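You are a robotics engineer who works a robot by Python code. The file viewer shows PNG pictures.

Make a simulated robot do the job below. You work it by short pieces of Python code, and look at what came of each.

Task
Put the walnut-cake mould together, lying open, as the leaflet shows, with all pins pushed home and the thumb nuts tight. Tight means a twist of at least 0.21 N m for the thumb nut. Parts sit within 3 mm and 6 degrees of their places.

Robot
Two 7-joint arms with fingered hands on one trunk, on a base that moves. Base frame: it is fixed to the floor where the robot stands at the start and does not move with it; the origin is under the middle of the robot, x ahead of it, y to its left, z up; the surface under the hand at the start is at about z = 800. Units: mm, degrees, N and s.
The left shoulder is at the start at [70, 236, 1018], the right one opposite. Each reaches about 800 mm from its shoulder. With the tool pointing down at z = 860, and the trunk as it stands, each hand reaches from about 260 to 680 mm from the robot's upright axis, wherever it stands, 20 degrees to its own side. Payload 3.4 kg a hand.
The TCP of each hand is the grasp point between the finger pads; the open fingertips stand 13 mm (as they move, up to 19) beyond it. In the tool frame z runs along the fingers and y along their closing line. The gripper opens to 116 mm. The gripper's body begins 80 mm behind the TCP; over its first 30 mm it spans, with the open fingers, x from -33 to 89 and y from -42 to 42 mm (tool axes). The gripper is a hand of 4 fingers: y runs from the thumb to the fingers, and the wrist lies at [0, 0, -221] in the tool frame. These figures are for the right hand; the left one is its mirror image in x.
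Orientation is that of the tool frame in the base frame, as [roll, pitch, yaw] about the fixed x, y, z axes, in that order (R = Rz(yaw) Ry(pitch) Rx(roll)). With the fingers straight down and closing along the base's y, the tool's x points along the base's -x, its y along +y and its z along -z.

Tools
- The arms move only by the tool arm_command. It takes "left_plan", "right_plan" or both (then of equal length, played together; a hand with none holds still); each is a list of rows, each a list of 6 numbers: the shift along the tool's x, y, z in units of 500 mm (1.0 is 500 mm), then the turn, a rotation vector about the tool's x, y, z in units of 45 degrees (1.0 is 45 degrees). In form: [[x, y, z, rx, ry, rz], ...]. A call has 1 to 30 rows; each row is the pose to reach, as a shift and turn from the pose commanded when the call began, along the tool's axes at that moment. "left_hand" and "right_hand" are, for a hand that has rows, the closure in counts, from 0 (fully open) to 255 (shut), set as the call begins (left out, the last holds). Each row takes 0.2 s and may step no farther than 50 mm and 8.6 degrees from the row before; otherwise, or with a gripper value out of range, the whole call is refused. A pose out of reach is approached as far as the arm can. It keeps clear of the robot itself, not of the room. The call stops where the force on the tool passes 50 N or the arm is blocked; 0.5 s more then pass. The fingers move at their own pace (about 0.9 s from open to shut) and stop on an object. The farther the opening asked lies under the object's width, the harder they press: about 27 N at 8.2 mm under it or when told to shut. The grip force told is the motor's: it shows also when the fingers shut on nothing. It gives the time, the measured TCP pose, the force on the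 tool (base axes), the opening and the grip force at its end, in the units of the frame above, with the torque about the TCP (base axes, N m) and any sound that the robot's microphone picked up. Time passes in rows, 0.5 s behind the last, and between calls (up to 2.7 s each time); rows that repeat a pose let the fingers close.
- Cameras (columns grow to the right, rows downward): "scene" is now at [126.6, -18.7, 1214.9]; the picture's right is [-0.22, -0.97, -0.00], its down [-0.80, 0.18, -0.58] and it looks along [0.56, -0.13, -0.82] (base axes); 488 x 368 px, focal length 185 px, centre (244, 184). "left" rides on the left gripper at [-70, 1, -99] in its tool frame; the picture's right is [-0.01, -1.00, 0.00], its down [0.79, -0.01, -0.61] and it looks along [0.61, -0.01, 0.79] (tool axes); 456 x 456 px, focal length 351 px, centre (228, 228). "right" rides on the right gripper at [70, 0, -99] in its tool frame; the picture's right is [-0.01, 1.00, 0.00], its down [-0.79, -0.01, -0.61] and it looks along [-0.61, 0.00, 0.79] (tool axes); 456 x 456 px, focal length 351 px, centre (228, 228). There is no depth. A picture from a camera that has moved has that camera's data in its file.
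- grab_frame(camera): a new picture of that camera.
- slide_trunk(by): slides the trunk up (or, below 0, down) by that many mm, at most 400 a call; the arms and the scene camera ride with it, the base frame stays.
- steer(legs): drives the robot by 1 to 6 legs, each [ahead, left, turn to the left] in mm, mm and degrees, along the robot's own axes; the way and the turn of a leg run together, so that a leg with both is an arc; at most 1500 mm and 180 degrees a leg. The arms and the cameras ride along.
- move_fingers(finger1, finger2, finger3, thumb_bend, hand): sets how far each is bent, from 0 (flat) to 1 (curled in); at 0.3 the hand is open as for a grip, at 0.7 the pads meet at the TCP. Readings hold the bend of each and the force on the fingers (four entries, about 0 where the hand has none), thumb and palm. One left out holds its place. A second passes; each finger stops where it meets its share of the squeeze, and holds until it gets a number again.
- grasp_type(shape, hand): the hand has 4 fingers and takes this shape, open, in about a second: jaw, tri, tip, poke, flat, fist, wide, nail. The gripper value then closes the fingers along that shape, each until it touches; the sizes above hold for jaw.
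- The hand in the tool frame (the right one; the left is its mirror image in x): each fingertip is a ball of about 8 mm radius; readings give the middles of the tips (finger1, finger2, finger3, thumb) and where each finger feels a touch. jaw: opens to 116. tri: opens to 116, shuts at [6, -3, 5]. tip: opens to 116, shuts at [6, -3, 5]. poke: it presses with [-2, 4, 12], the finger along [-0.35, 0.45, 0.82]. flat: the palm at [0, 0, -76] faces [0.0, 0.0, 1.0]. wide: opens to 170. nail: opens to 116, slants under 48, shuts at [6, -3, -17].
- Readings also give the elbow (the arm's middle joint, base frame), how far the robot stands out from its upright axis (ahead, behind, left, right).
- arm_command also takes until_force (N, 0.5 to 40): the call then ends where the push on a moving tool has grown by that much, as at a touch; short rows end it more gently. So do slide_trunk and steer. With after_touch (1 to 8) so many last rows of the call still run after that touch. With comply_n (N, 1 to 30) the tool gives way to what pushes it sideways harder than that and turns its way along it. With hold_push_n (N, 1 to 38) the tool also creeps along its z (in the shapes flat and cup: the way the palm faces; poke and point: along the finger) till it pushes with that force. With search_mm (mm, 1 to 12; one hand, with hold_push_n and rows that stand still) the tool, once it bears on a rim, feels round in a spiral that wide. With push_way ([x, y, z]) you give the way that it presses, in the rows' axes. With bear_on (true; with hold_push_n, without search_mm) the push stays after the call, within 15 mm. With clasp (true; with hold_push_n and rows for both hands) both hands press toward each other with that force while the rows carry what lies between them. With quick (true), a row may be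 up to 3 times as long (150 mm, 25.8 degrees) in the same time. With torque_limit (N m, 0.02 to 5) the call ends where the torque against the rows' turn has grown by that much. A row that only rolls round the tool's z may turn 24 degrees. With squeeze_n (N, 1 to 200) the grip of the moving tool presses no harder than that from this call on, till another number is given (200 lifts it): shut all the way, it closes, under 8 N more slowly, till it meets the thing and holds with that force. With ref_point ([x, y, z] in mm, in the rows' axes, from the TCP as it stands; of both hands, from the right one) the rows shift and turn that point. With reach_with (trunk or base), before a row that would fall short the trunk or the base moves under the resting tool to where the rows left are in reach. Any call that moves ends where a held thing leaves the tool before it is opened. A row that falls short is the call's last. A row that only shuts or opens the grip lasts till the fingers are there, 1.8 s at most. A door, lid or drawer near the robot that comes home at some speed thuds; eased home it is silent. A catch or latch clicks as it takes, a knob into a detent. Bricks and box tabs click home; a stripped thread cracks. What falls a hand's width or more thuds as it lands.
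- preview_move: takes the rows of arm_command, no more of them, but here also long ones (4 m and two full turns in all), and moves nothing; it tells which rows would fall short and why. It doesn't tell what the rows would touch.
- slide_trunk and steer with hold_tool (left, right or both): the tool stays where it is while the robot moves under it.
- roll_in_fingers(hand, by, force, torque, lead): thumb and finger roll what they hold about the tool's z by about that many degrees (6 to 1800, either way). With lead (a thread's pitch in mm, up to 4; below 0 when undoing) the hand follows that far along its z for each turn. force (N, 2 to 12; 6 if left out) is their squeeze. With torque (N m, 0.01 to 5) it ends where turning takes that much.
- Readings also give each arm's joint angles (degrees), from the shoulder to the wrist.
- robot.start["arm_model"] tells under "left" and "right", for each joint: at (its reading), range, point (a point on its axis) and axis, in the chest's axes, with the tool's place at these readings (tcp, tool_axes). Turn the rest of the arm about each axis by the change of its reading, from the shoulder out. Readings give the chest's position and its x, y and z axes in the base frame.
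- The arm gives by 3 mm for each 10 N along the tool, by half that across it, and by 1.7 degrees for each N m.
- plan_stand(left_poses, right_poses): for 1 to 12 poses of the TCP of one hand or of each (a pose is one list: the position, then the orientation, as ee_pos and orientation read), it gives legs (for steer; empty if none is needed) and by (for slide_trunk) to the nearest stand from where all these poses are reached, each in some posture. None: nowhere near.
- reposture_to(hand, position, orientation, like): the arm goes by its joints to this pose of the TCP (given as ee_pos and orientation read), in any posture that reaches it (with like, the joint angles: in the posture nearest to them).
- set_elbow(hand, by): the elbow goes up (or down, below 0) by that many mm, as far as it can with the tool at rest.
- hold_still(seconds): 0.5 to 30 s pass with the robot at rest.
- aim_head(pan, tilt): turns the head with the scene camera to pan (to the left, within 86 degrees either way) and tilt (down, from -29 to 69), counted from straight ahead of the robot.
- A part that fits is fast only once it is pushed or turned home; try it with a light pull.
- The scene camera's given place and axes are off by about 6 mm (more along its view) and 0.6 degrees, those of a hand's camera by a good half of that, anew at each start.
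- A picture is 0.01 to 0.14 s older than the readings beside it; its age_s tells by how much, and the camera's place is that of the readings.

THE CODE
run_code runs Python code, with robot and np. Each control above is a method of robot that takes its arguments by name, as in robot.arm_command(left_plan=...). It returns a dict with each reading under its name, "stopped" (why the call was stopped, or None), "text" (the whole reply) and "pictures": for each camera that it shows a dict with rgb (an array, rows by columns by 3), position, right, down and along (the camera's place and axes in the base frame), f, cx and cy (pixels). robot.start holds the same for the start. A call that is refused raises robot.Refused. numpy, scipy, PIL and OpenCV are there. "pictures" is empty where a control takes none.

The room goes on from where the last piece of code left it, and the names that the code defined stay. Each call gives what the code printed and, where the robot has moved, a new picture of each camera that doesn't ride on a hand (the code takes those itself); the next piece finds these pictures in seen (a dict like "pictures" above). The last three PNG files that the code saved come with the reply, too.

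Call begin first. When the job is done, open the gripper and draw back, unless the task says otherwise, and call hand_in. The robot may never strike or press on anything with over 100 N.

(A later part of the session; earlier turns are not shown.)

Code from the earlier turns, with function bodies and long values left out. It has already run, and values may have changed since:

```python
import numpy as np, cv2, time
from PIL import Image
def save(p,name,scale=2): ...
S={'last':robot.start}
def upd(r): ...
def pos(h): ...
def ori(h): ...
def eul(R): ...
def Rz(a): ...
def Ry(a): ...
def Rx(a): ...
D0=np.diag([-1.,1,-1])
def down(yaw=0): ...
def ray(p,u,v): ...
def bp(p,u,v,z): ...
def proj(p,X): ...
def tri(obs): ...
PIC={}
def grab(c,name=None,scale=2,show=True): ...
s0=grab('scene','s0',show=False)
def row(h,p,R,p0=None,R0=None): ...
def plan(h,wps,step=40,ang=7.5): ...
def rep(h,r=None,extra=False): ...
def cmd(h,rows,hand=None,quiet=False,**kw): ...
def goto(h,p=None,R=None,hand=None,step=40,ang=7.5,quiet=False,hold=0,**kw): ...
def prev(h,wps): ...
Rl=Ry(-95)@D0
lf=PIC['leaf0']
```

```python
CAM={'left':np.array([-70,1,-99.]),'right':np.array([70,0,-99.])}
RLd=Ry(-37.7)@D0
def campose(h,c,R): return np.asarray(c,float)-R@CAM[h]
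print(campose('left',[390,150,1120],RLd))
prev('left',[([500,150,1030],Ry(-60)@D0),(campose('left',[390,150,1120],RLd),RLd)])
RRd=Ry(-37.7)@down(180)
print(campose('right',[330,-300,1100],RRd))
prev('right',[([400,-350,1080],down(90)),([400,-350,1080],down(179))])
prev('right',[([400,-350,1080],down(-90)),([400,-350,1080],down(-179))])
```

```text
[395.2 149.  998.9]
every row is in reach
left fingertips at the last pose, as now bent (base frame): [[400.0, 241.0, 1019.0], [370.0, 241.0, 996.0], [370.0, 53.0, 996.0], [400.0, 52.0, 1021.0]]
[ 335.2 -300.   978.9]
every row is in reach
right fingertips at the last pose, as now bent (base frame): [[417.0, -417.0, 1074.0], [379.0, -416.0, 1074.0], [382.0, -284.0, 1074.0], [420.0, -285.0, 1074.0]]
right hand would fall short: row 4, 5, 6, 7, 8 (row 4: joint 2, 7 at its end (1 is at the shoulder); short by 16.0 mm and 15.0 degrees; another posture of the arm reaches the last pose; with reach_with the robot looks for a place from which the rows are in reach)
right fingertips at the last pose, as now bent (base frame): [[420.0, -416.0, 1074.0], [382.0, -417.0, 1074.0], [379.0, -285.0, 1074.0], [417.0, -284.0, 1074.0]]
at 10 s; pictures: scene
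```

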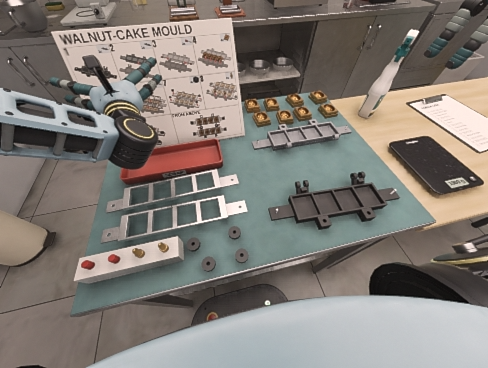

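```python
goto('left',[500,150,1030],Ry(-60)@D0)
goto('left',campose('left',[330,150,1120],RLd),RLd); rep('left',extra=True)
p=grab('left','L1',3)
goto('right',[400,-350,1080],down(90))
goto('right',[400,-350,1080],down(179))
upd(robot.grasp_type(shape='wide',hand='right'))
goto('right',campose('right',[340,-300,1100],RRd),RRd); rep('right',extra=True)
p=grab('right','R1',3)
```

```text
left t 11.9 pos [500.8, 146.8, 1028.1] ori [179.9, 59.9, -180.0] F [0.7, -0.9, 0.0] M [0.0, 0.04, 0.02] gap 169.5 gf 0.2 stop: None
left t 13.1 pos [386.0, 148.0, 1010.1] ori [-179.7, 44.8, -179.8] F [-0.1, 0.4, 0.3] M [-0.01, 0.01, 0.0] gap 169.5 gf 0.0 stop: None
left t 13.1 pos [386.0, 148.0, 1010.1] ori [-179.7, 44.8, -179.8] F [-0.1, 0.4, 0.3] M [-0.01, 0.01, 0.0] gap 169.5 gf 0.0 stop: None
  joints [151.9, 55.8, -107.6, 144.1, -87.1, 80.1, -3.3] tips [[-19.0, 94.0, -13.0], [19.3, 94.3, -13.0], [18.7, -94.4, -13.0], [-19.1, -94.5, -13.6]] ff [0.1, 0.1, 0.0, 0.0, 0.1, 0.0] chest [2.0, 0.4, 1016.6] elbow [158.5, 449.0, 1169.6]
right t 16.9 pos [399.0, -351.4, 1081.1] ori [179.7, -0.2, -89.9] F [-0.5, -0.2, -0.3] M [0.01, 0.01, 0.02] gap 115.8 gf 0.2 stop: None
right t 19.8 pos [399.2, -350.3, 1080.6] ori [-180.0, 0.0, -1.2] F [0.0, 0.2, 0.2] M [0.01, 0.0, -0.02] gap 115.8 gf 0.1 stop: None
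right t 22.5 pos [352.5, -305.8, 992.2] ori [-179.9, -33.1, -0.1] F [-0.3, 0.9, -0.2] M [0.0, -0.02, -0.03] gap 168.4 gf 0.0 stop: None
right t 22.5 pos [352.5, -305.8, 992.2] ori [-179.9, -33.1, -0.1] F [-0.3, 0.9, -0.2] M [0.0, -0.02, -0.03] gap 168.4 gf 0.0 stop: None
  joints [15.4, 78.3, 32.1, 143.9, -85.4, 107.0, -40.3] tips [[19.0, 91.9, -11.9], [-18.9, 92.6, -12.3], [-19.3, -93.4, -12.6], [19.2, -93.9, -13.1]] ff [0.1, 0.1, 0.0, 0.0, 0.0, 0.1] chest [1.7, 0.6, 1016.8] elbow [104.4, -506.0, 988.5]
at 22 s; pictures: scene, L1.png, R1.png
```

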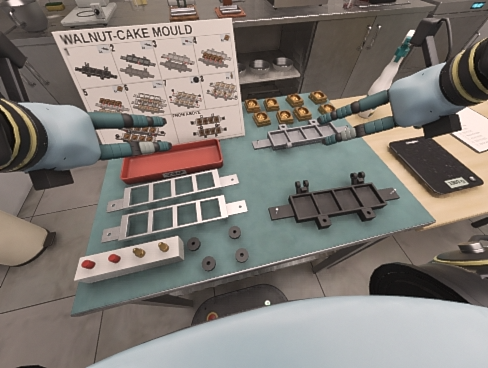

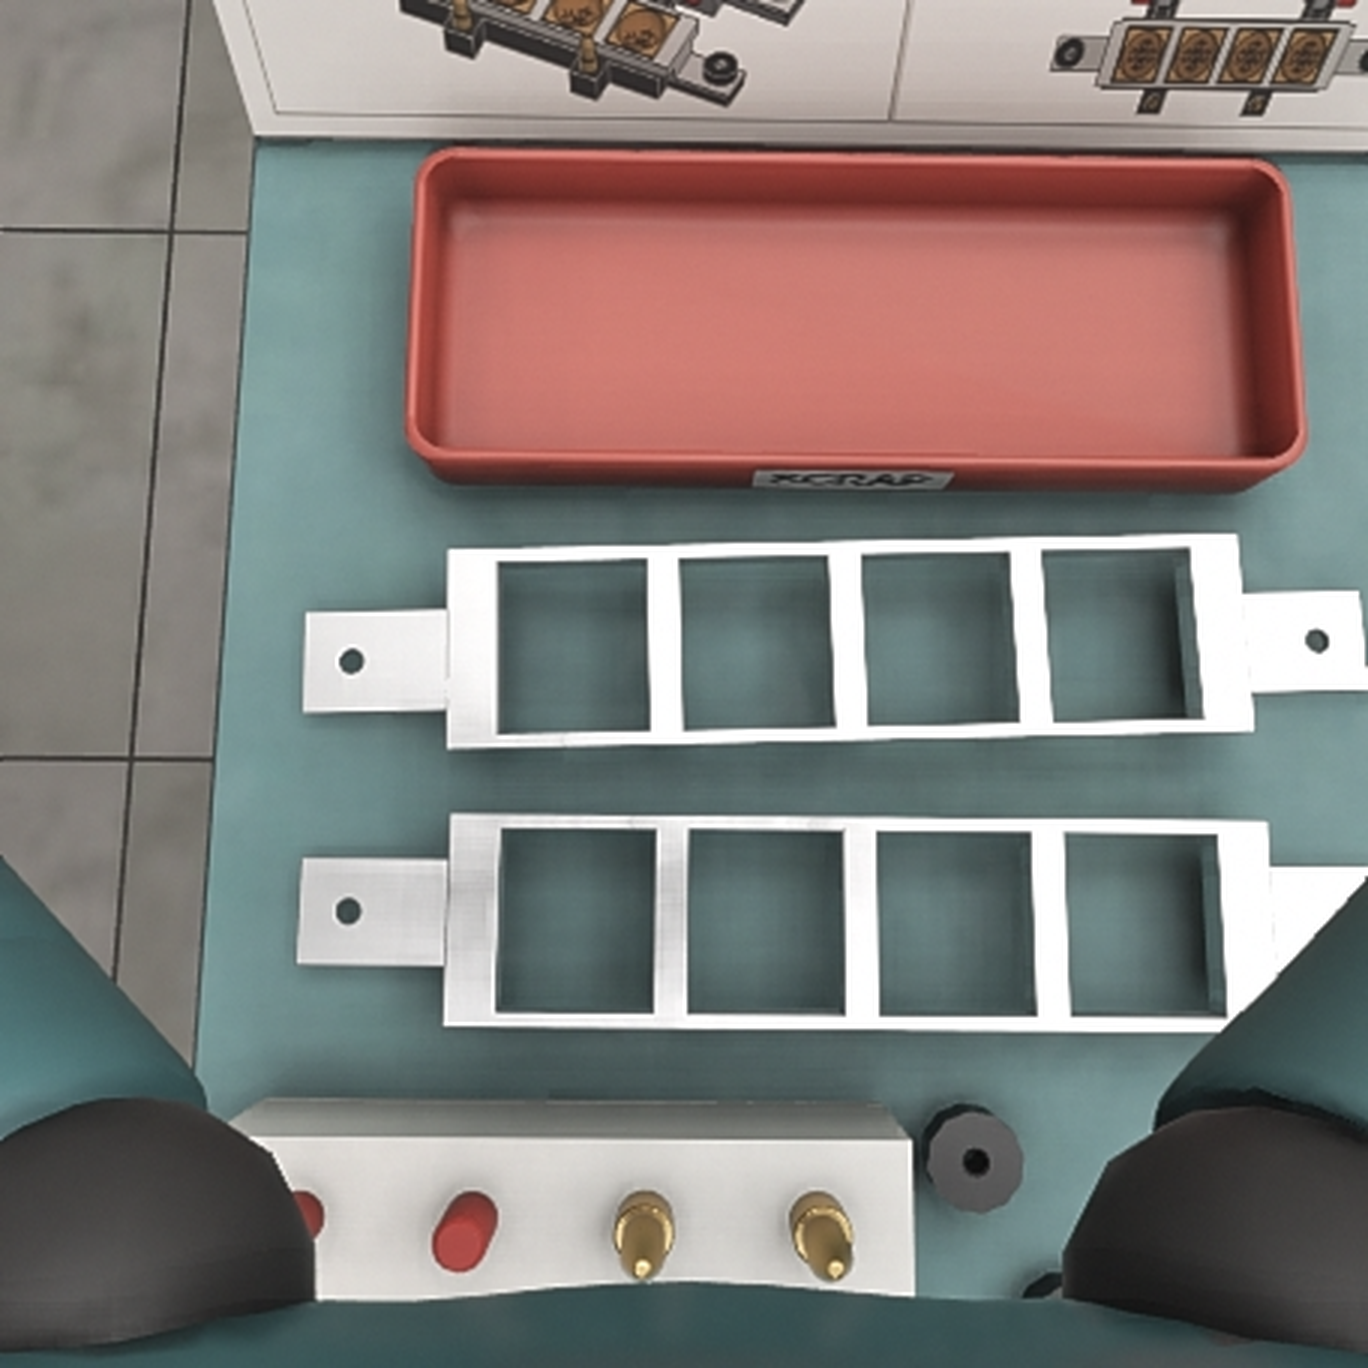

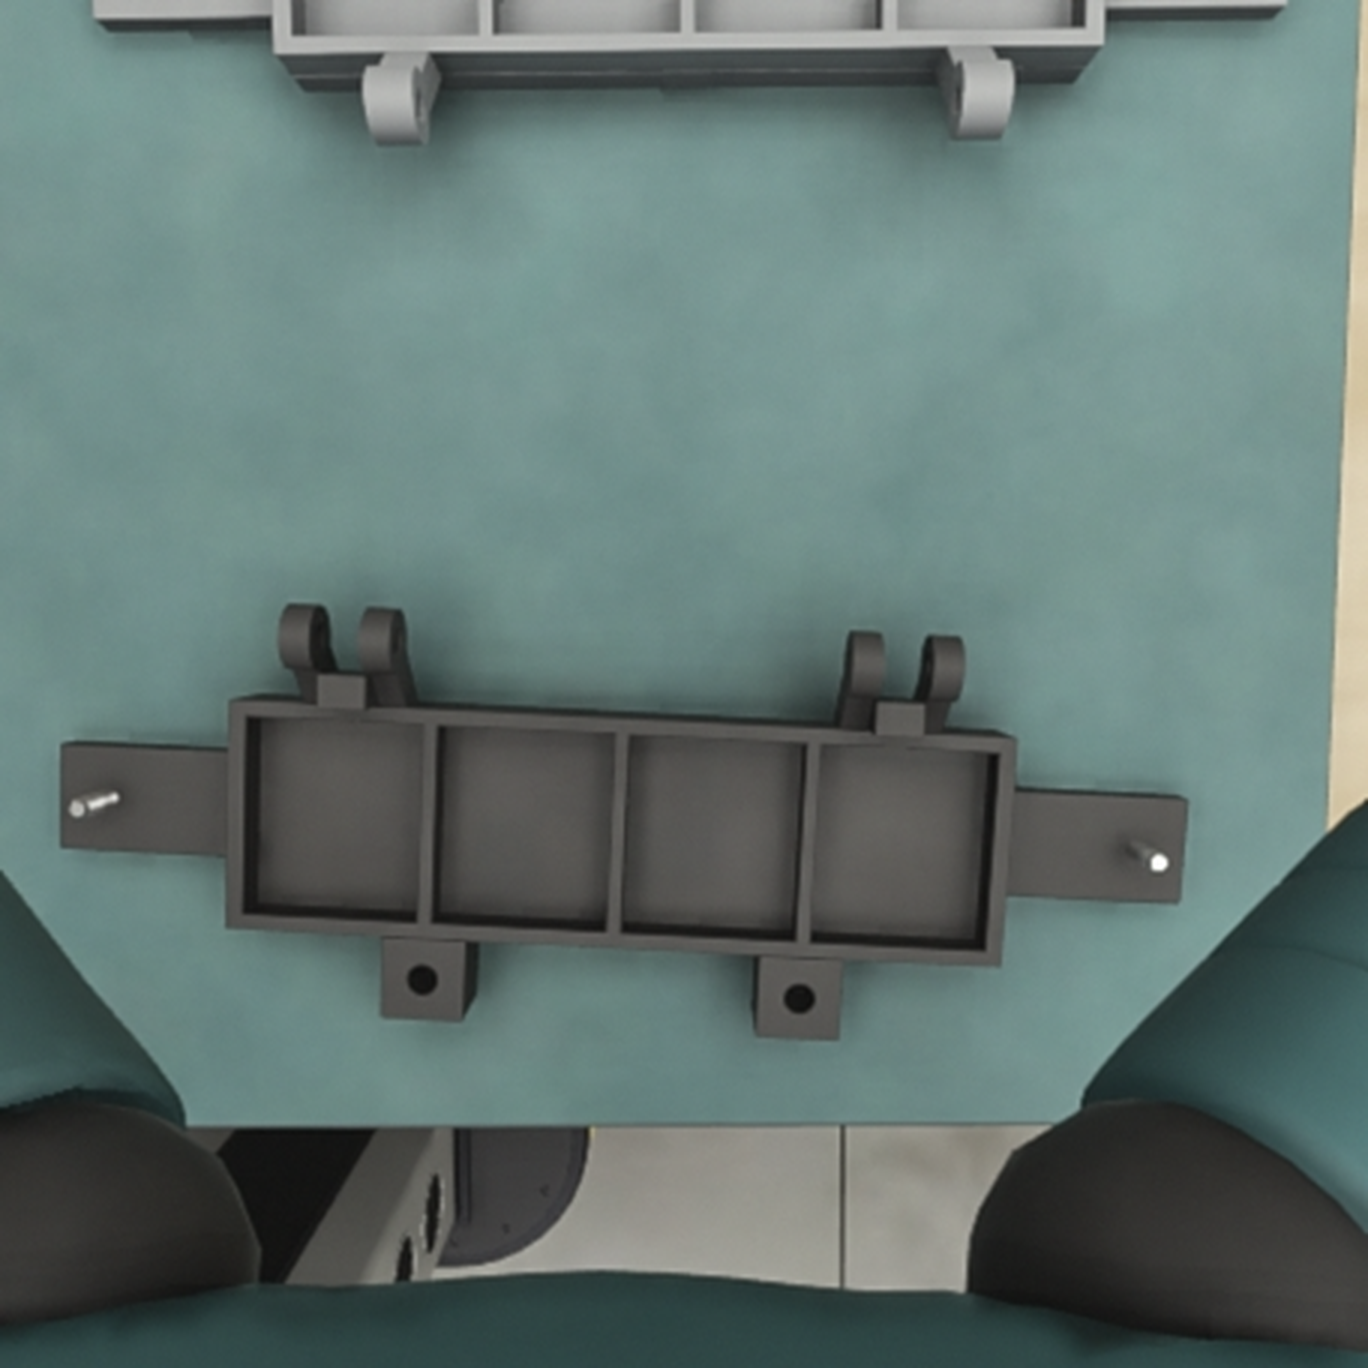

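```python
goto('right',[450,-330,1050],Ry(-20)@down(180))
upd(robot.aim_head(pan=-60,tilt=60)); p=grab('scene','sR',2)
upd(robot.aim_head(pan=60,tilt=60)); p=grab('scene','sL',2)
upd(robot.aim_head(pan=-15,tilt=55))
print(S['last']['stands out'])
```

```text
right t 23.6 pos [451.0, -329.4, 1049.2] ori [179.9, -20.0, 0.1] F [-0.6, -0.5, -0.5] M [0.01, 0.0, 0.02] gap 167.9 gf 0.0 stop: None
[500.0, 263.0, 514.0, 536.0]
at 29 s; pictures: scene, sR.png, sL.png
```

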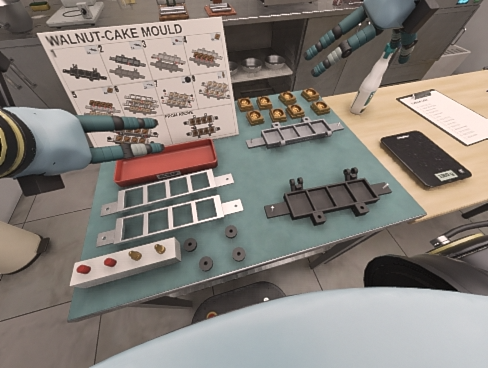

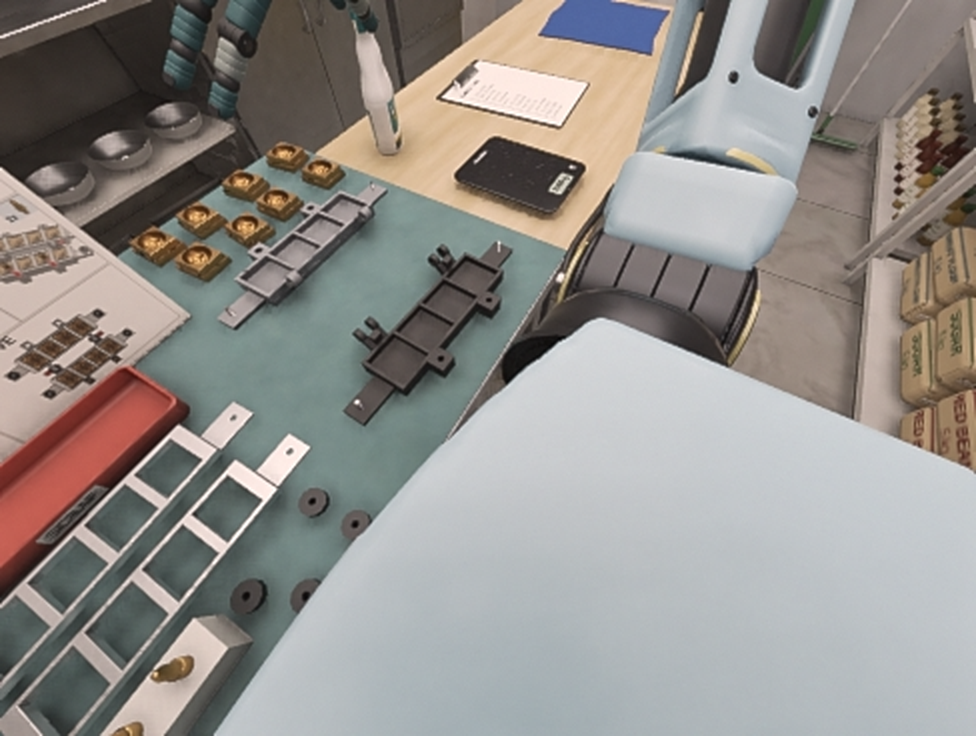

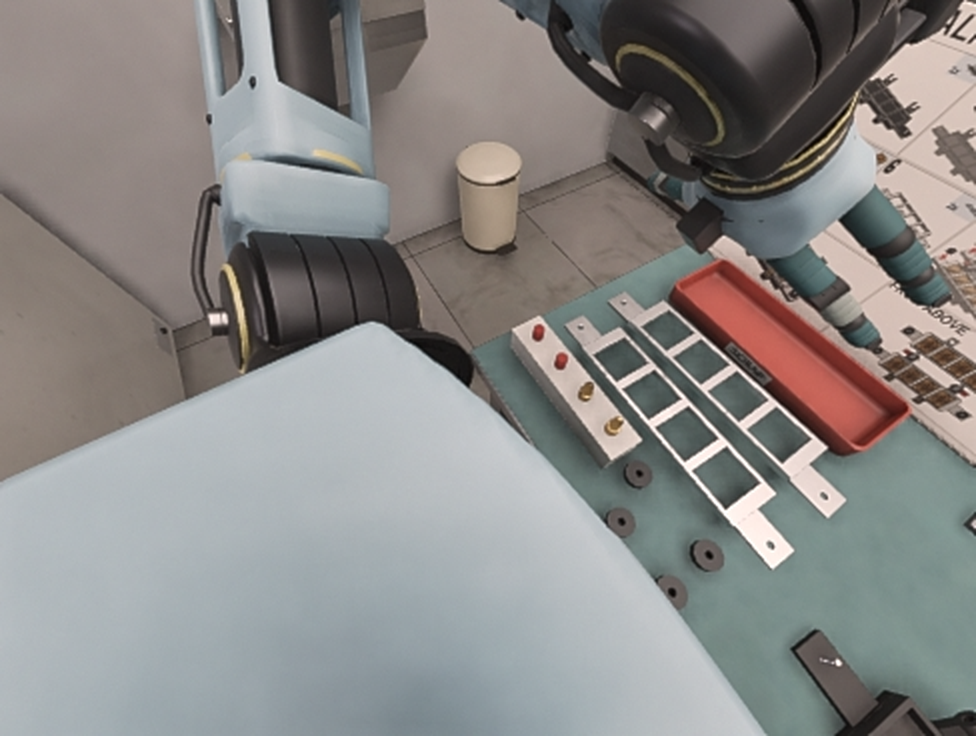

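```python
ALONG={'left':np.array([0.61,0,0.79]),'right':np.array([-0.61,0,0.79])}
def lookpose(h,T,d,R):
    a=R@ALONG[h]; a/=np.linalg.norm(a)
    return campose(h,np.asarray(T,float)-d*a,R)
def ok(h,wps):
    rows=plan(h,wps,step=60,ang=12)
    if len(rows)>30: rows=plan(h,wps,step=150,ang=25)
    t=robot.preview_move(**{h+'_plan':rows})['text'].split('\n')[0]
    return t
views=[([310,-300,815],270,down(180)),([310,-300,815],260,down(135)),([320,-250,815],220,down(90)),([320,-300,815],260,down(45)),([330,-300,815],200,down(0))]
wps=[(lookpose('right',*v),v[2]) for v in views]
for w in wps: print(w[0])
print(ok('right',wps))
views2=[([310,-300,815],260,down(225)),([320,-350,815],220,down(270))]
wps2=[(lookpose('right',*v),v[2]) for v in views2]
for w in wps2: print(w[0])
print(ok('right',wps2))
```

```text
[ 405.  -300.   929.7]
[ 372.9 -362.9  921.8]
[ 320.  -314.5  890.1]
[ 257.1 -362.9  921.8]
[ 277.8 -300.   874.3]
right hand would fall short: row 19 (row 19: joint 4 at its end (1 is at the shoulder); short by 21.0 mm and 343.0 degrees; the last pose is in reach with the trunk moved by -50.0 mm; with reach_with the robot looks for a place from which the rows are in reach)
[ 372.9 -237.1  921.8]
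[ 320.  -285.5  890.1]
every row is in reach
at 29 s; pictures: scene
```

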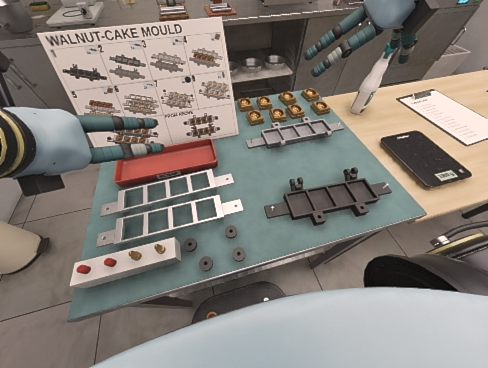

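```python
def snap(h,name,show=False,scale=2):
    upd(robot.hold_still(seconds=0.6))
    return grab(h,name,scale,show)
def montage(names,fn,scale=1.5,cols=3):
    ims=[cv2.resize(PIC[n]['rgb'],None,fx=scale,fy=scale,interpolation=cv2.INTER_CUBIC) for n in names]
    for im,n in zip(ims,names): cv2.putText(im,n,(5,20),0,0.7,(255,255,0),2)
    while len(ims)%cols: ims.append(np.zeros_like(ims[0]))
    Image.fromarray(np.vstack([np.hstack(ims[i:i+cols]) for i in range(0,len(ims),cols)])).save(fn)
seq=[('Ra',[372,-237,922],225),('Rb',[320,-300,900],270),('Rc',[372,-237,922],225),('Rd',[405,-300,930],180),('Re',[373,-363,922],135),('Rf',[320,-315,895],90),('Rg',[280,-363,922],45),('Rh',[300,-320,910],0)]
for n,p,y in seq:
    goto('right',p,down(y),quiet=True); snap('right',n); print(n,pos('right'),eul(ori('right')),S['last']['right_joint angles'])
montage(['Ra','Rb','Rd','Re'],'m1.png',1.5,2); montage(['Rf','Rg','Rh'],'m2.png',1.5,2)
```

```text
Ra [ 371.  -237.9  922.8] [180.    0.1  45.1] [-20.2, 125.5, 37.3, 123.6, -55.7, 81.7, -86.3]
Rb [ 320.8 -298.1  898.9] [179.9  -0.2  89.9] [-9.9, 97.3, 30.6, 134.8, -70.2, 98.9, -131.0]
Rc [ 372.3 -236.3  921.2] [180.    0.   45.1] [-20.1, 126.1, 36.7, 123.6, -55.5, 80.9, -86.5]
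Rd [ 404.9 -301.   929.1] [179.8   0.2   0.1] [-14.9, 126.0, 25.3, 113.7, -55.7, 82.4, -56.0]
Re [ 371.8 -363.1  922.4] [-179.6   -0.1  -45.2] [5.3, 117.6, 5.3, 117.4, -60.5, 86.3, -18.3]
Rf [ 319.2 -316.1  896.4] [179.7  -0.1 -89.9] [14.9, 125.6, -4.1, 133.8, -55.7, 76.0, 33.2]
Rg [ 280.2 -360.9  921.2] [-179.8    0.3 -134.8] [35.8, 133.2, -22.5, 135.5, -51.6, 79.6, 64.9]
Rh [ 301.5 -320.4  909.9] [-180.    -0.4  179.7] [21.9, 131.9, -9.2, 135.7, -50.1, 74.9, 118.6]
at 48 s; pictures: scene, m1.png, m2.png
```

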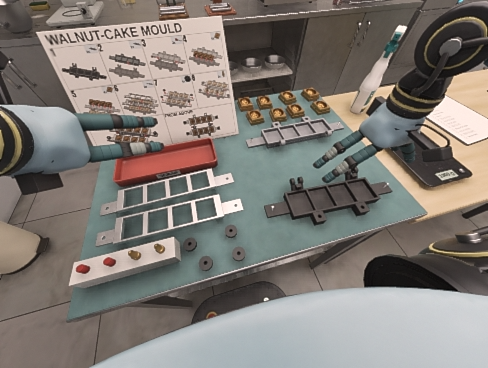

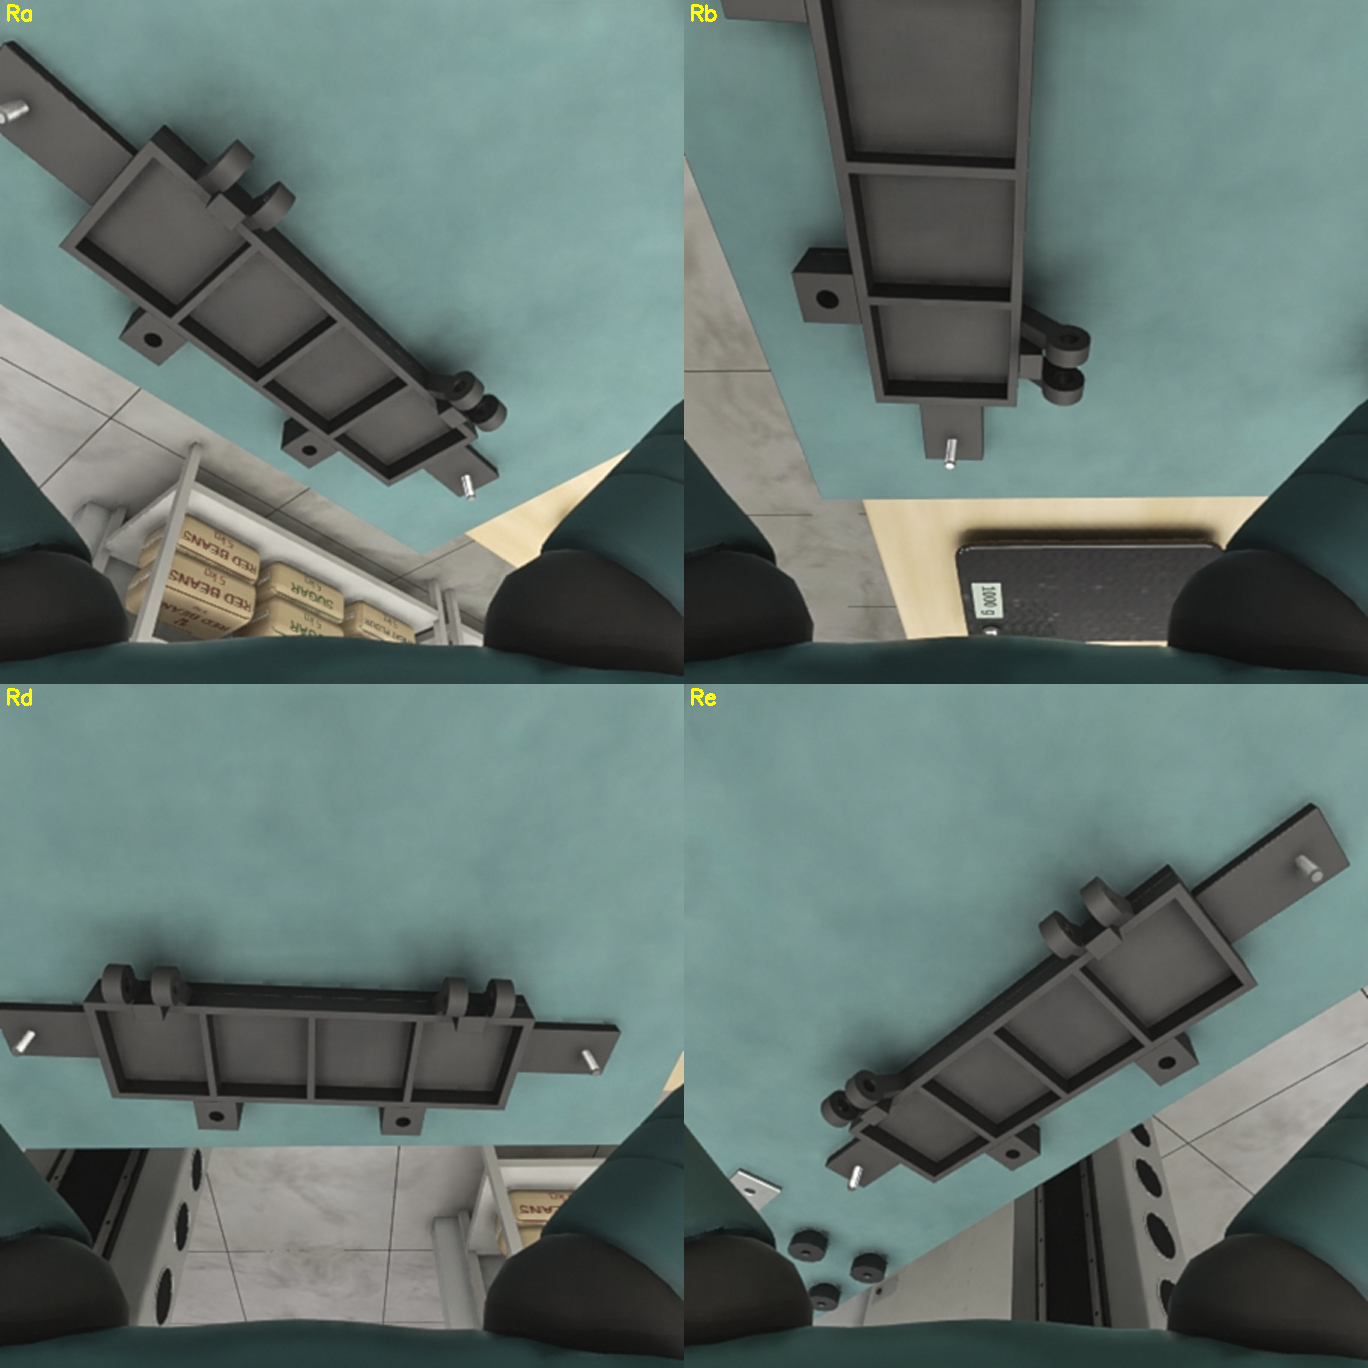

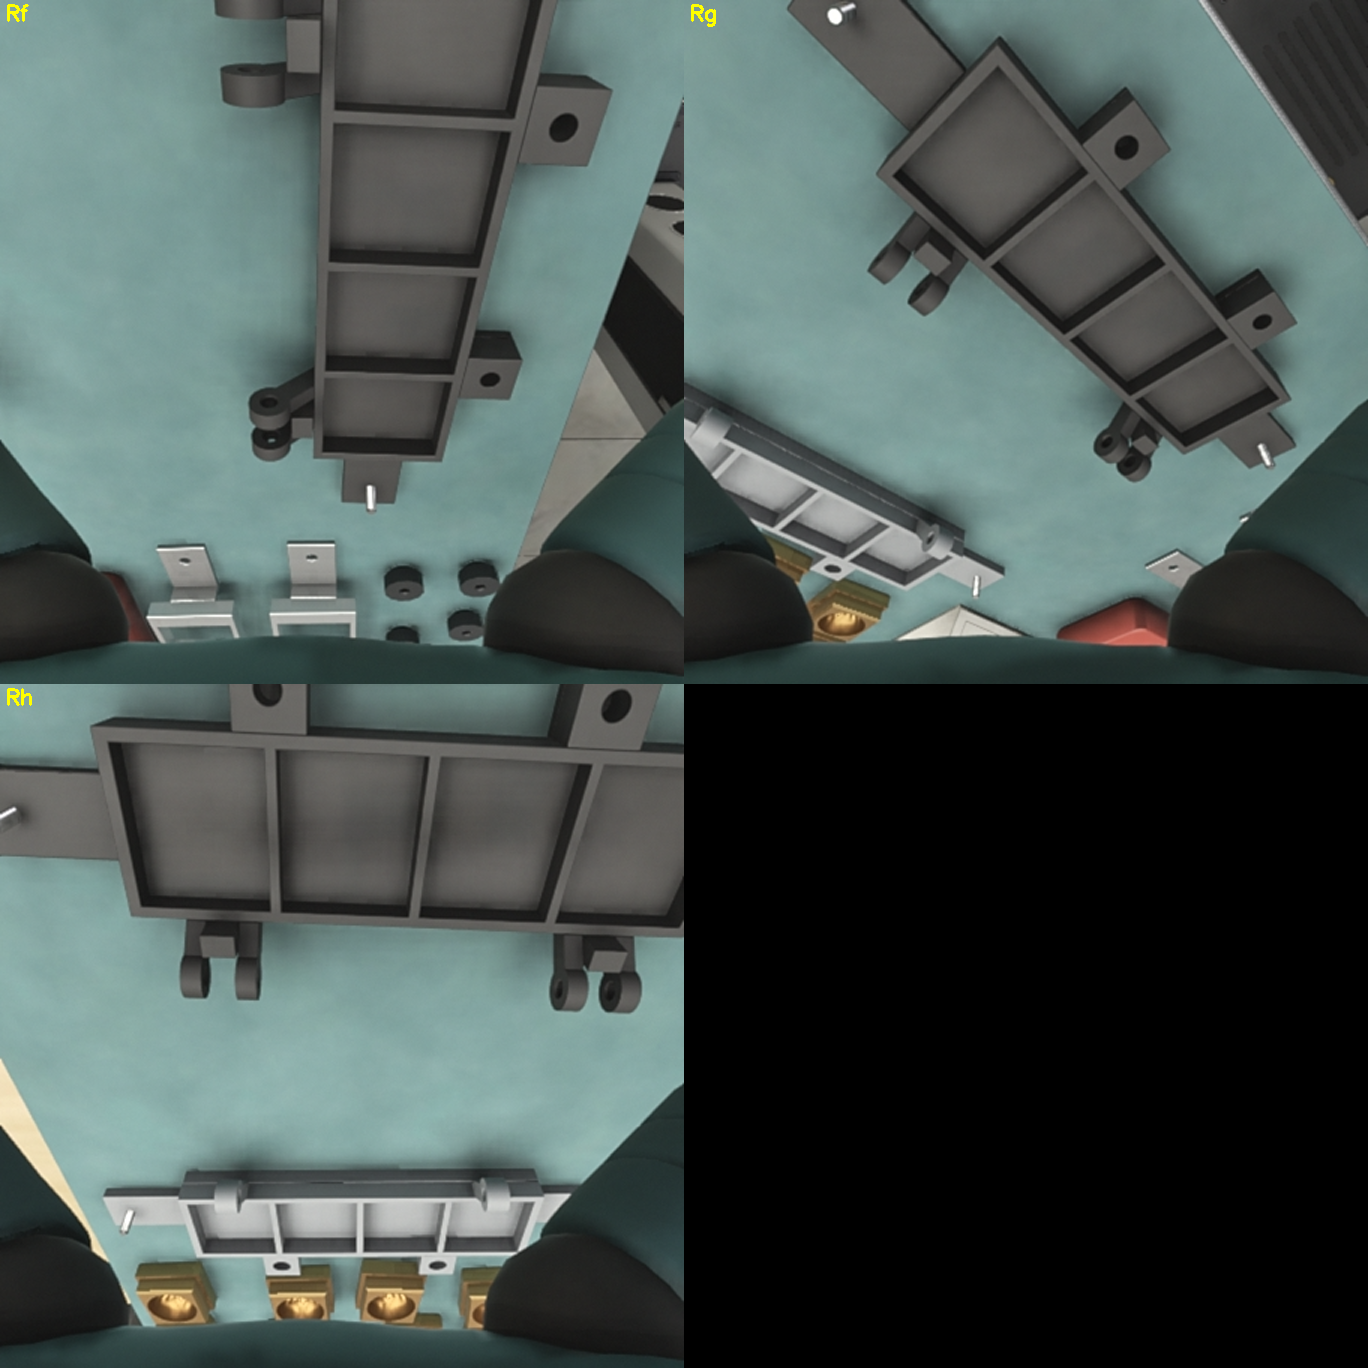

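```python
seq=[('Ri',[460,-320,930],down(0)),('Rj',[600,-340,930],down(0)),('Rk',[545,-340,900],down(90)),('Rl',[630,-320,935],down(180)),('Rm',[560,-320,980],Ry(-37.7)@down(180)),('Rn',[715,-340,960],Ry(-37.7)@down(180))]
print(ok('right',[(p,R) for n,p,R in seq]))
for n,p,R in seq:
    goto('right',p,R,quiet=True); snap('right',n); print(n,pos('right'),eul(ori('right')),S['last']['right_joint angles'],S['last']['right_elbow'])
montage(['Ri','Rj','Rk','Rl'],'m1.png',1.5,2); save(PIC['Rm'],'m2.png',3); save(PIC['Rn'],'m3.png',3)
```

```text
right hand would fall short: row 22, 23, 24, 25, 26, 27, 28, 29 (row 22: joint 4, 7 at its end (1 is at the shoulder); short by 4.0 mm and 90.0 degrees; another posture of the arm reaches the last pose; with reach_with the robot looks for a place from which the rows are in reach)
Ri [ 460.1 -318.9  931.5] [ 179.8    0.  -179.9] [-22.9, 134.9, 24.2, 99.1, -50.2, 78.9, 113.6] [173.3, -423.5, 1193.0]
Rj [ 600.8 -340.3  928.6] [-179.8    0.3 -179.8] [-65.7, 146.5, 65.8, 46.7, -69.0, 96.2, 99.9] [298.3, -367.1, 1109.5]
Rk [ 543.2 -341.2  901.5] [-180.    -0.2  -90.3] [-55.4, 133.1, 54.9, 74.4, -65.9, 88.6, 20.3] [247.9, -416.2, 1121.7]
Rl [ 598.9 -327.9  924.2] [-179.9    0.1  -31.2] [-65.6, 146.7, 65.5, 48.6, -67.9, 95.6, -46.8] [294.4, -364.0, 1107.6]
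Rm [ 560.5 -318.5  978.6] [179.7 -37.8   0. ] [-39.9, 113.6, 56.1, 107.9, -92.7, 67.2, -49.2] [167.9, -477.1, 1108.6]
Rn [ 716.3 -340.1  958.9] [-179.7  -37.8    0. ] [-60.7, 141.0, 58.0, 59.1, -74.7, 54.5, -72.9] [274.3, -386.9, 1117.0]
at 64 s; pictures: scene, m1.png, m2.png, m3.png
```

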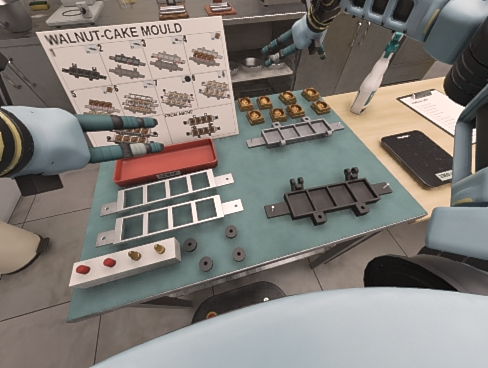

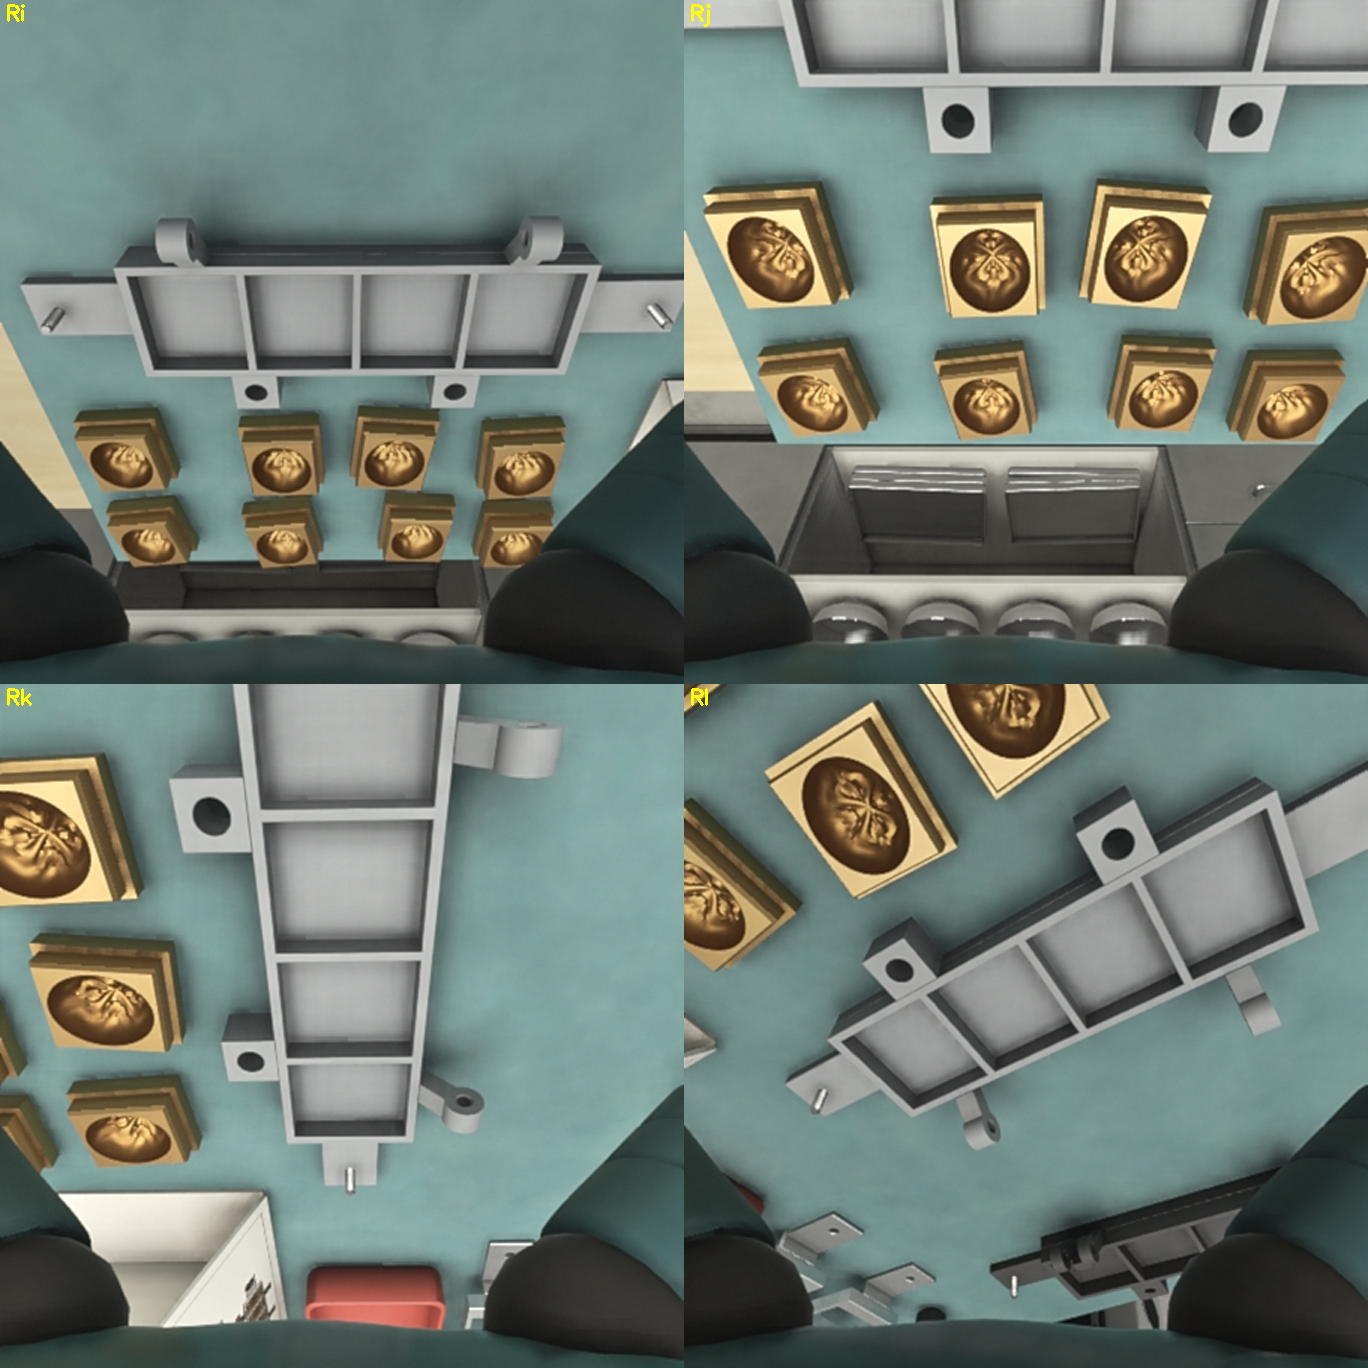

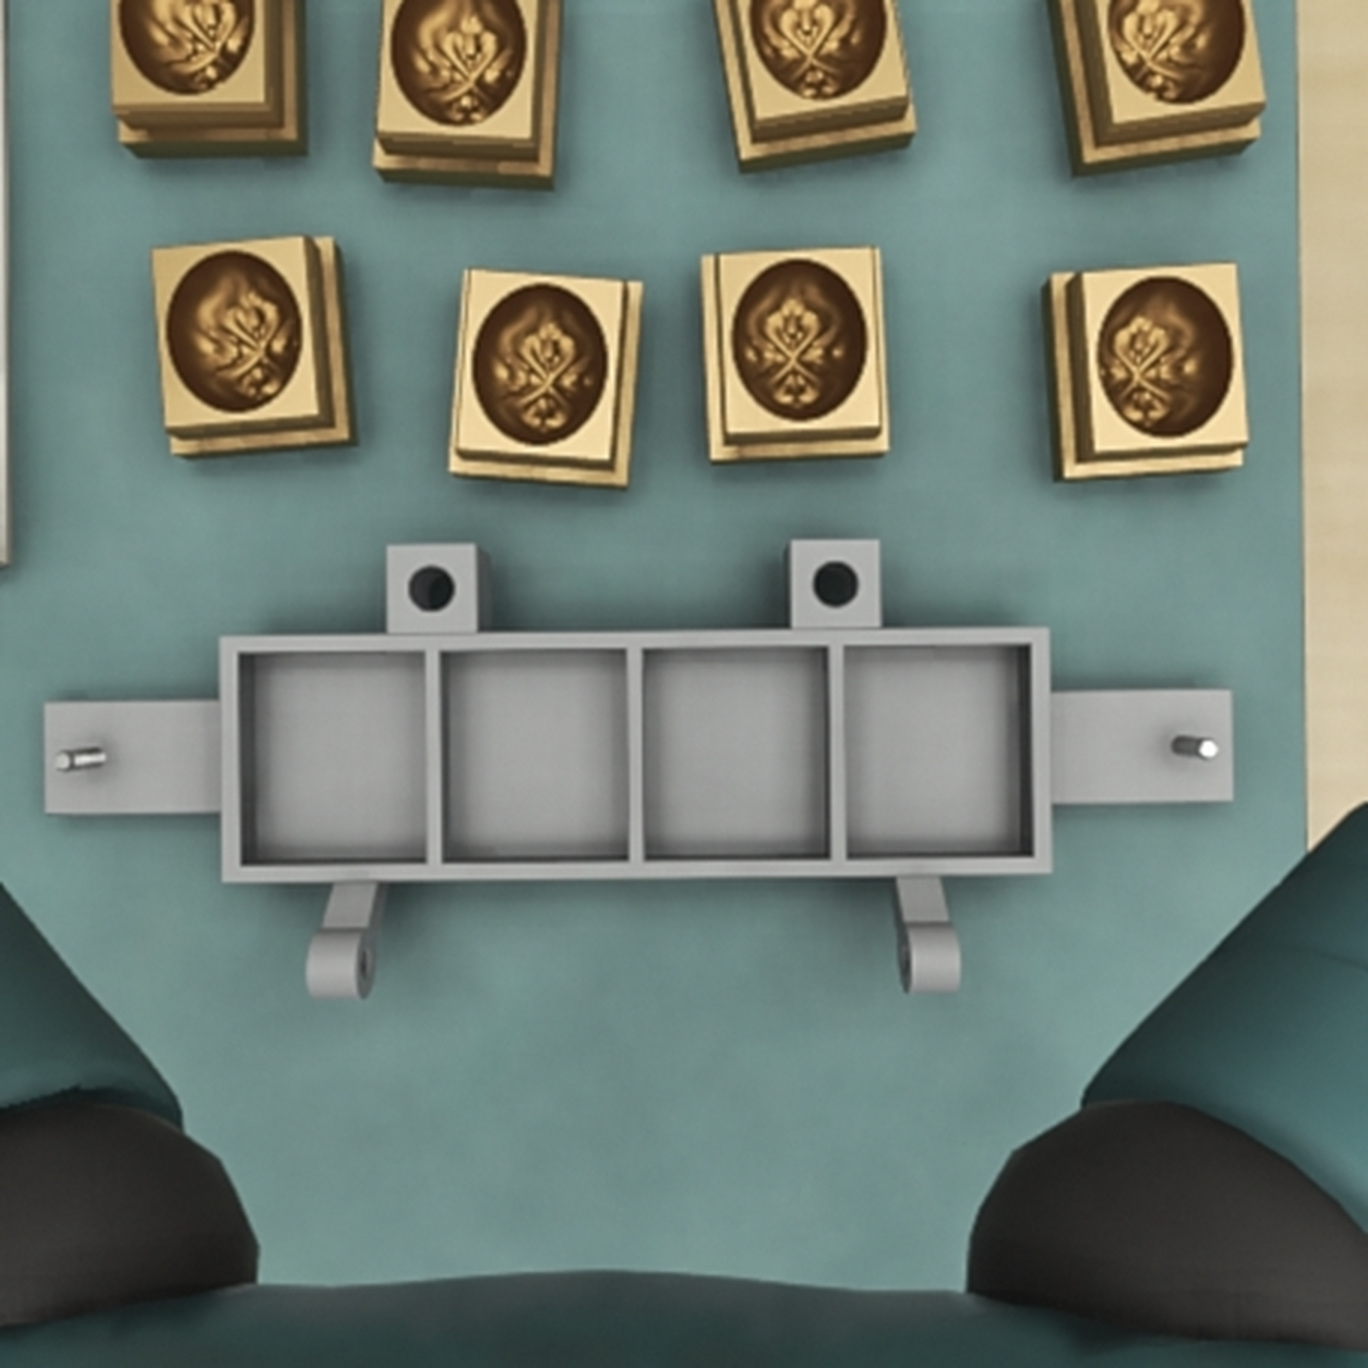

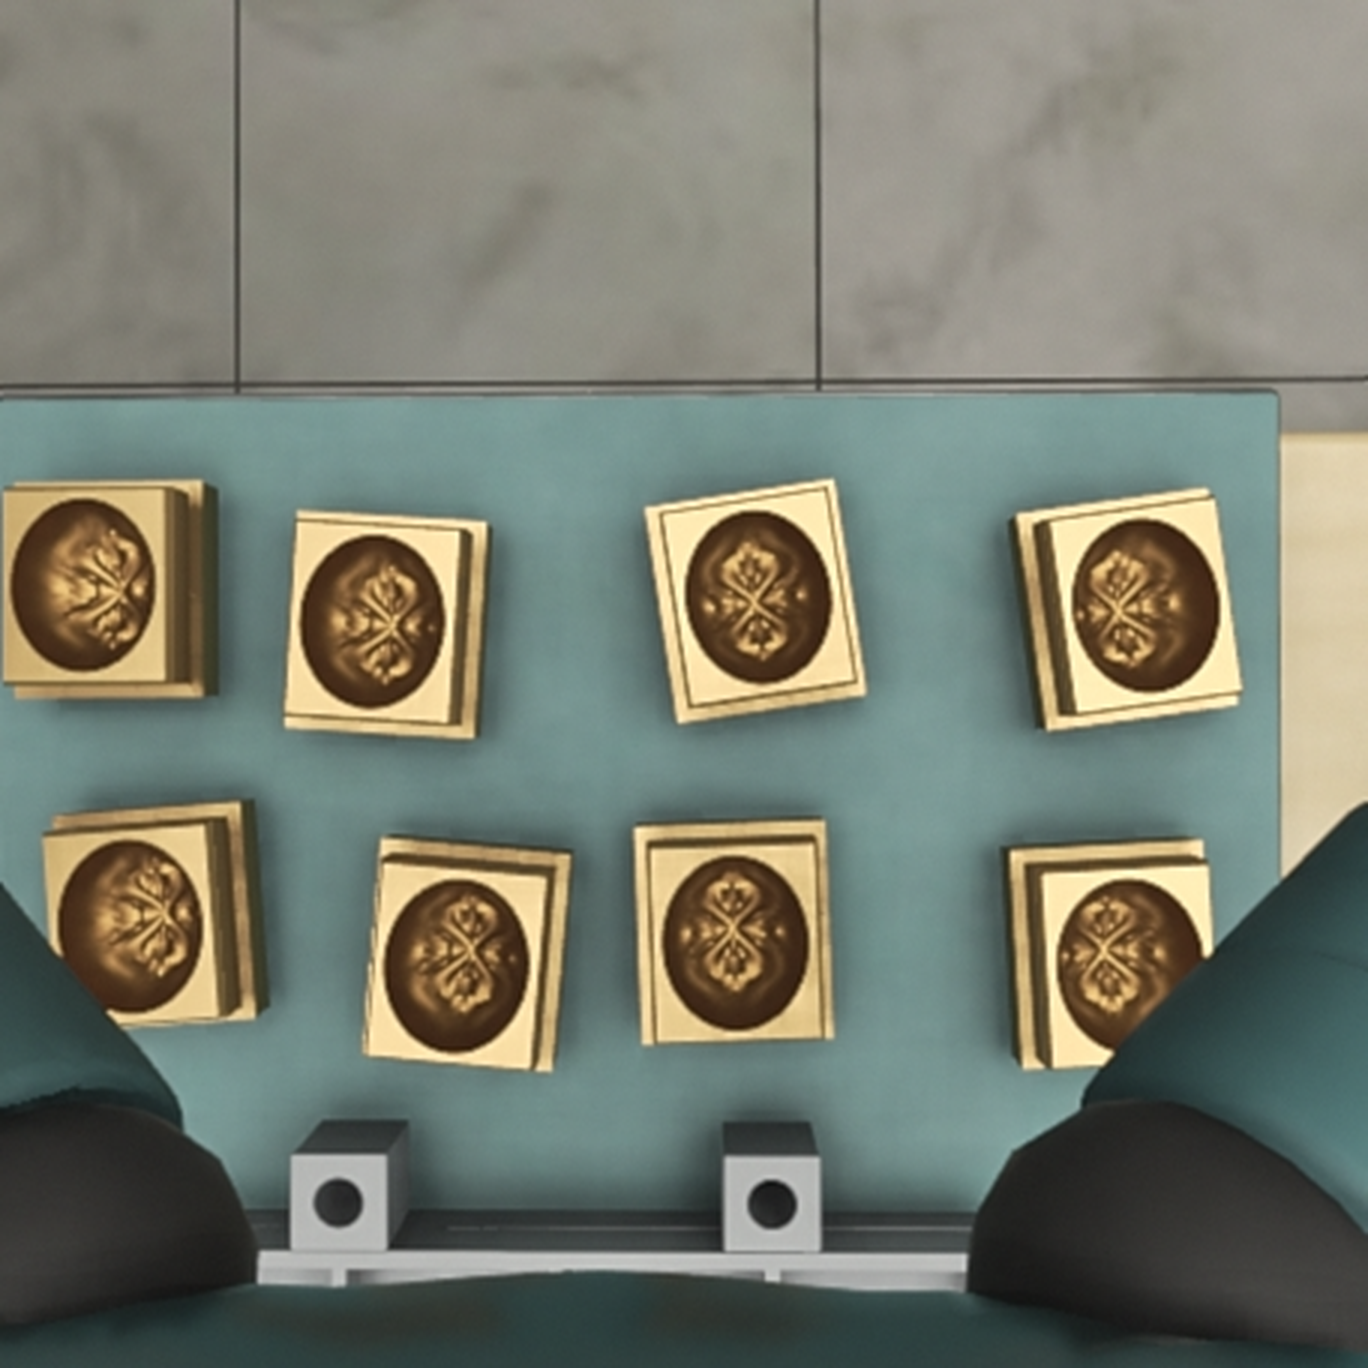

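```python
def M(n,u,v,ox=0,oy=0,s=1.5): return (PIC[n],(u-ox)/s,(v-oy)/s)
def T(label,*o):
    X,e=tri(o); print(label,X,np.abs(np.array(e)).max().round(1)); return X
T('holeL',M('R1',422,980,s=3),M('Rd',216,1116,0,684),M('Re',1012,1153,684,684),M('Ra',153,340),M('Rg',1262,321,684),M('Rf',490,379))
T('holeR',M('R1',799,999,s=3),M('Rd',402,1122,0,684),M('Re',1167,1062,684,684),M('Ra',309,450),M('Rg',1126,147,684),M('Rf',563,128))
T('rim nearL',M('R1',226,926,s=3),M('Rd',112,1097,0,684),M('Ra',59,244),M('Rg',1291,398,684),M('Rf',442,461))
T('rim nearR',M('R1',1001,964,s=3),M('Rd',503,1108,0,684),M('Ra',389,486),M('Rh',91,727,0,684),M('Rb',877,403,684))
T('rim farR',M('R1',1015,738,s=3),M('Rd',534,1019,0,684),M('Rh',132,915,0,684),M('Rb',1016,406,684))
T('rim farL',M('R1',231,701,s=3),M('Rd',85,1004,0,684),M('Rg',1184,453,684),M('Rf',314,458))
T('studR top',M('R1',1158,862,s=3),M('Rg',835,16,684),M('Re',1317,876,684,684),M('Rb',950,466,684))
T('studL top',M('R1',77,808,s=3),M('Ra',3,117),M('Rf',371,511))
T('ear R near',M('R1',1179,902,s=3),M('Rb',925,459,684),M('Re',1350,864,684,684))
T('ear R far',M('R1',1187,799,s=3),M('Rb',983,460,684),M('Re',1317,810,684,684))
T('fork L inner hole',M('Rf',268,403),M('Re',868,1085,684,684))
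T('fork R inner hole',M('Rb',1069,339,684),M('Ra',462,386))
T('lid holeL',M('Rm',431,588,s=3),M('Ri',454,391),M('Rk',251,1061,0,684),M('Rl',899,970,684,684))
T('lid holeR',M('Rm',835,584,s=3),M('Ri',256,392),M('Rk',211,816,0,684),M('Rl',1117,843,684,684))
T('lid rim nearL',M('Rm',222,882,s=3),M('Ri',601,265),M('Rk',413,1142,0,684))
T('lid rim farR',M('Rm',1049,628,s=3),M('Ri',145,375),M('Rl',1276,791,684,684))
T('lid knuckle L inner',M('Rk',464,1101,0,684),M('Ri',527,243),M('Rm',366,965,s=3))
T('ins top corner',M('Rm',727,433,s=3),M('Rn',657,1043,s=3))
T('ins flange corner',M('Rm',711,459,s=3),M('Rn',642,1044,s=3))
T('ins top corner2',M('Rm',874,248,s=3),M('Rn',815,838,s=3))
T('table corner',M('Ra',421,556),M('Rb',821,498,684))
```

```text
holeL [ 253.2 -231.1  822.1] 3.8
holeR [ 246.8 -337.7  821.9] 6.2
rim nearL [ 268.1 -176.1  821.5] 3.4
rim nearR [ 255.3 -394.2  823.8] 9.7
rim farR [ 318.5 -398.1  823.2] 7.3
rim farL [ 332.8 -180.6  822. ] 2.4
studR top [ 285.1 -437.6  824. ] 9.2
studL top [ 302.9 -138.5  825.7] 3.0
ear R near [ 267.9 -450.3  806.9] 3.7
ear R far [ 299.  -451.   807.8] 3.1
fork L inner hole [ 351.4 -229.8  834. ] 1.4
fork R inner hole [ 337.8 -354.7  829.9] 0.2
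lid holeL [ 585.3 -255.2  821.3] 4.7
lid holeR [ 585.  -362.1  821.1] 6.1
lid rim nearL [ 508.3 -198.9  820.9] 4.3
lid rim farR [ 570.8 -418.3  821.2] 5.9
lid knuckle L inner [ 489.7 -240.6  834. ] 4.3
ins top corner [ 623.6 -331.6  817.7] 0.5
ins flange corner [ 619.3 -327.4  805.6] 0.3
ins top corner2 [ 674.1 -371.9  814.7] 0.0
table corner [ 194.9 -496.8  800.4] 1.0
at 64 s; pictures: none, as the robot has not moved
```

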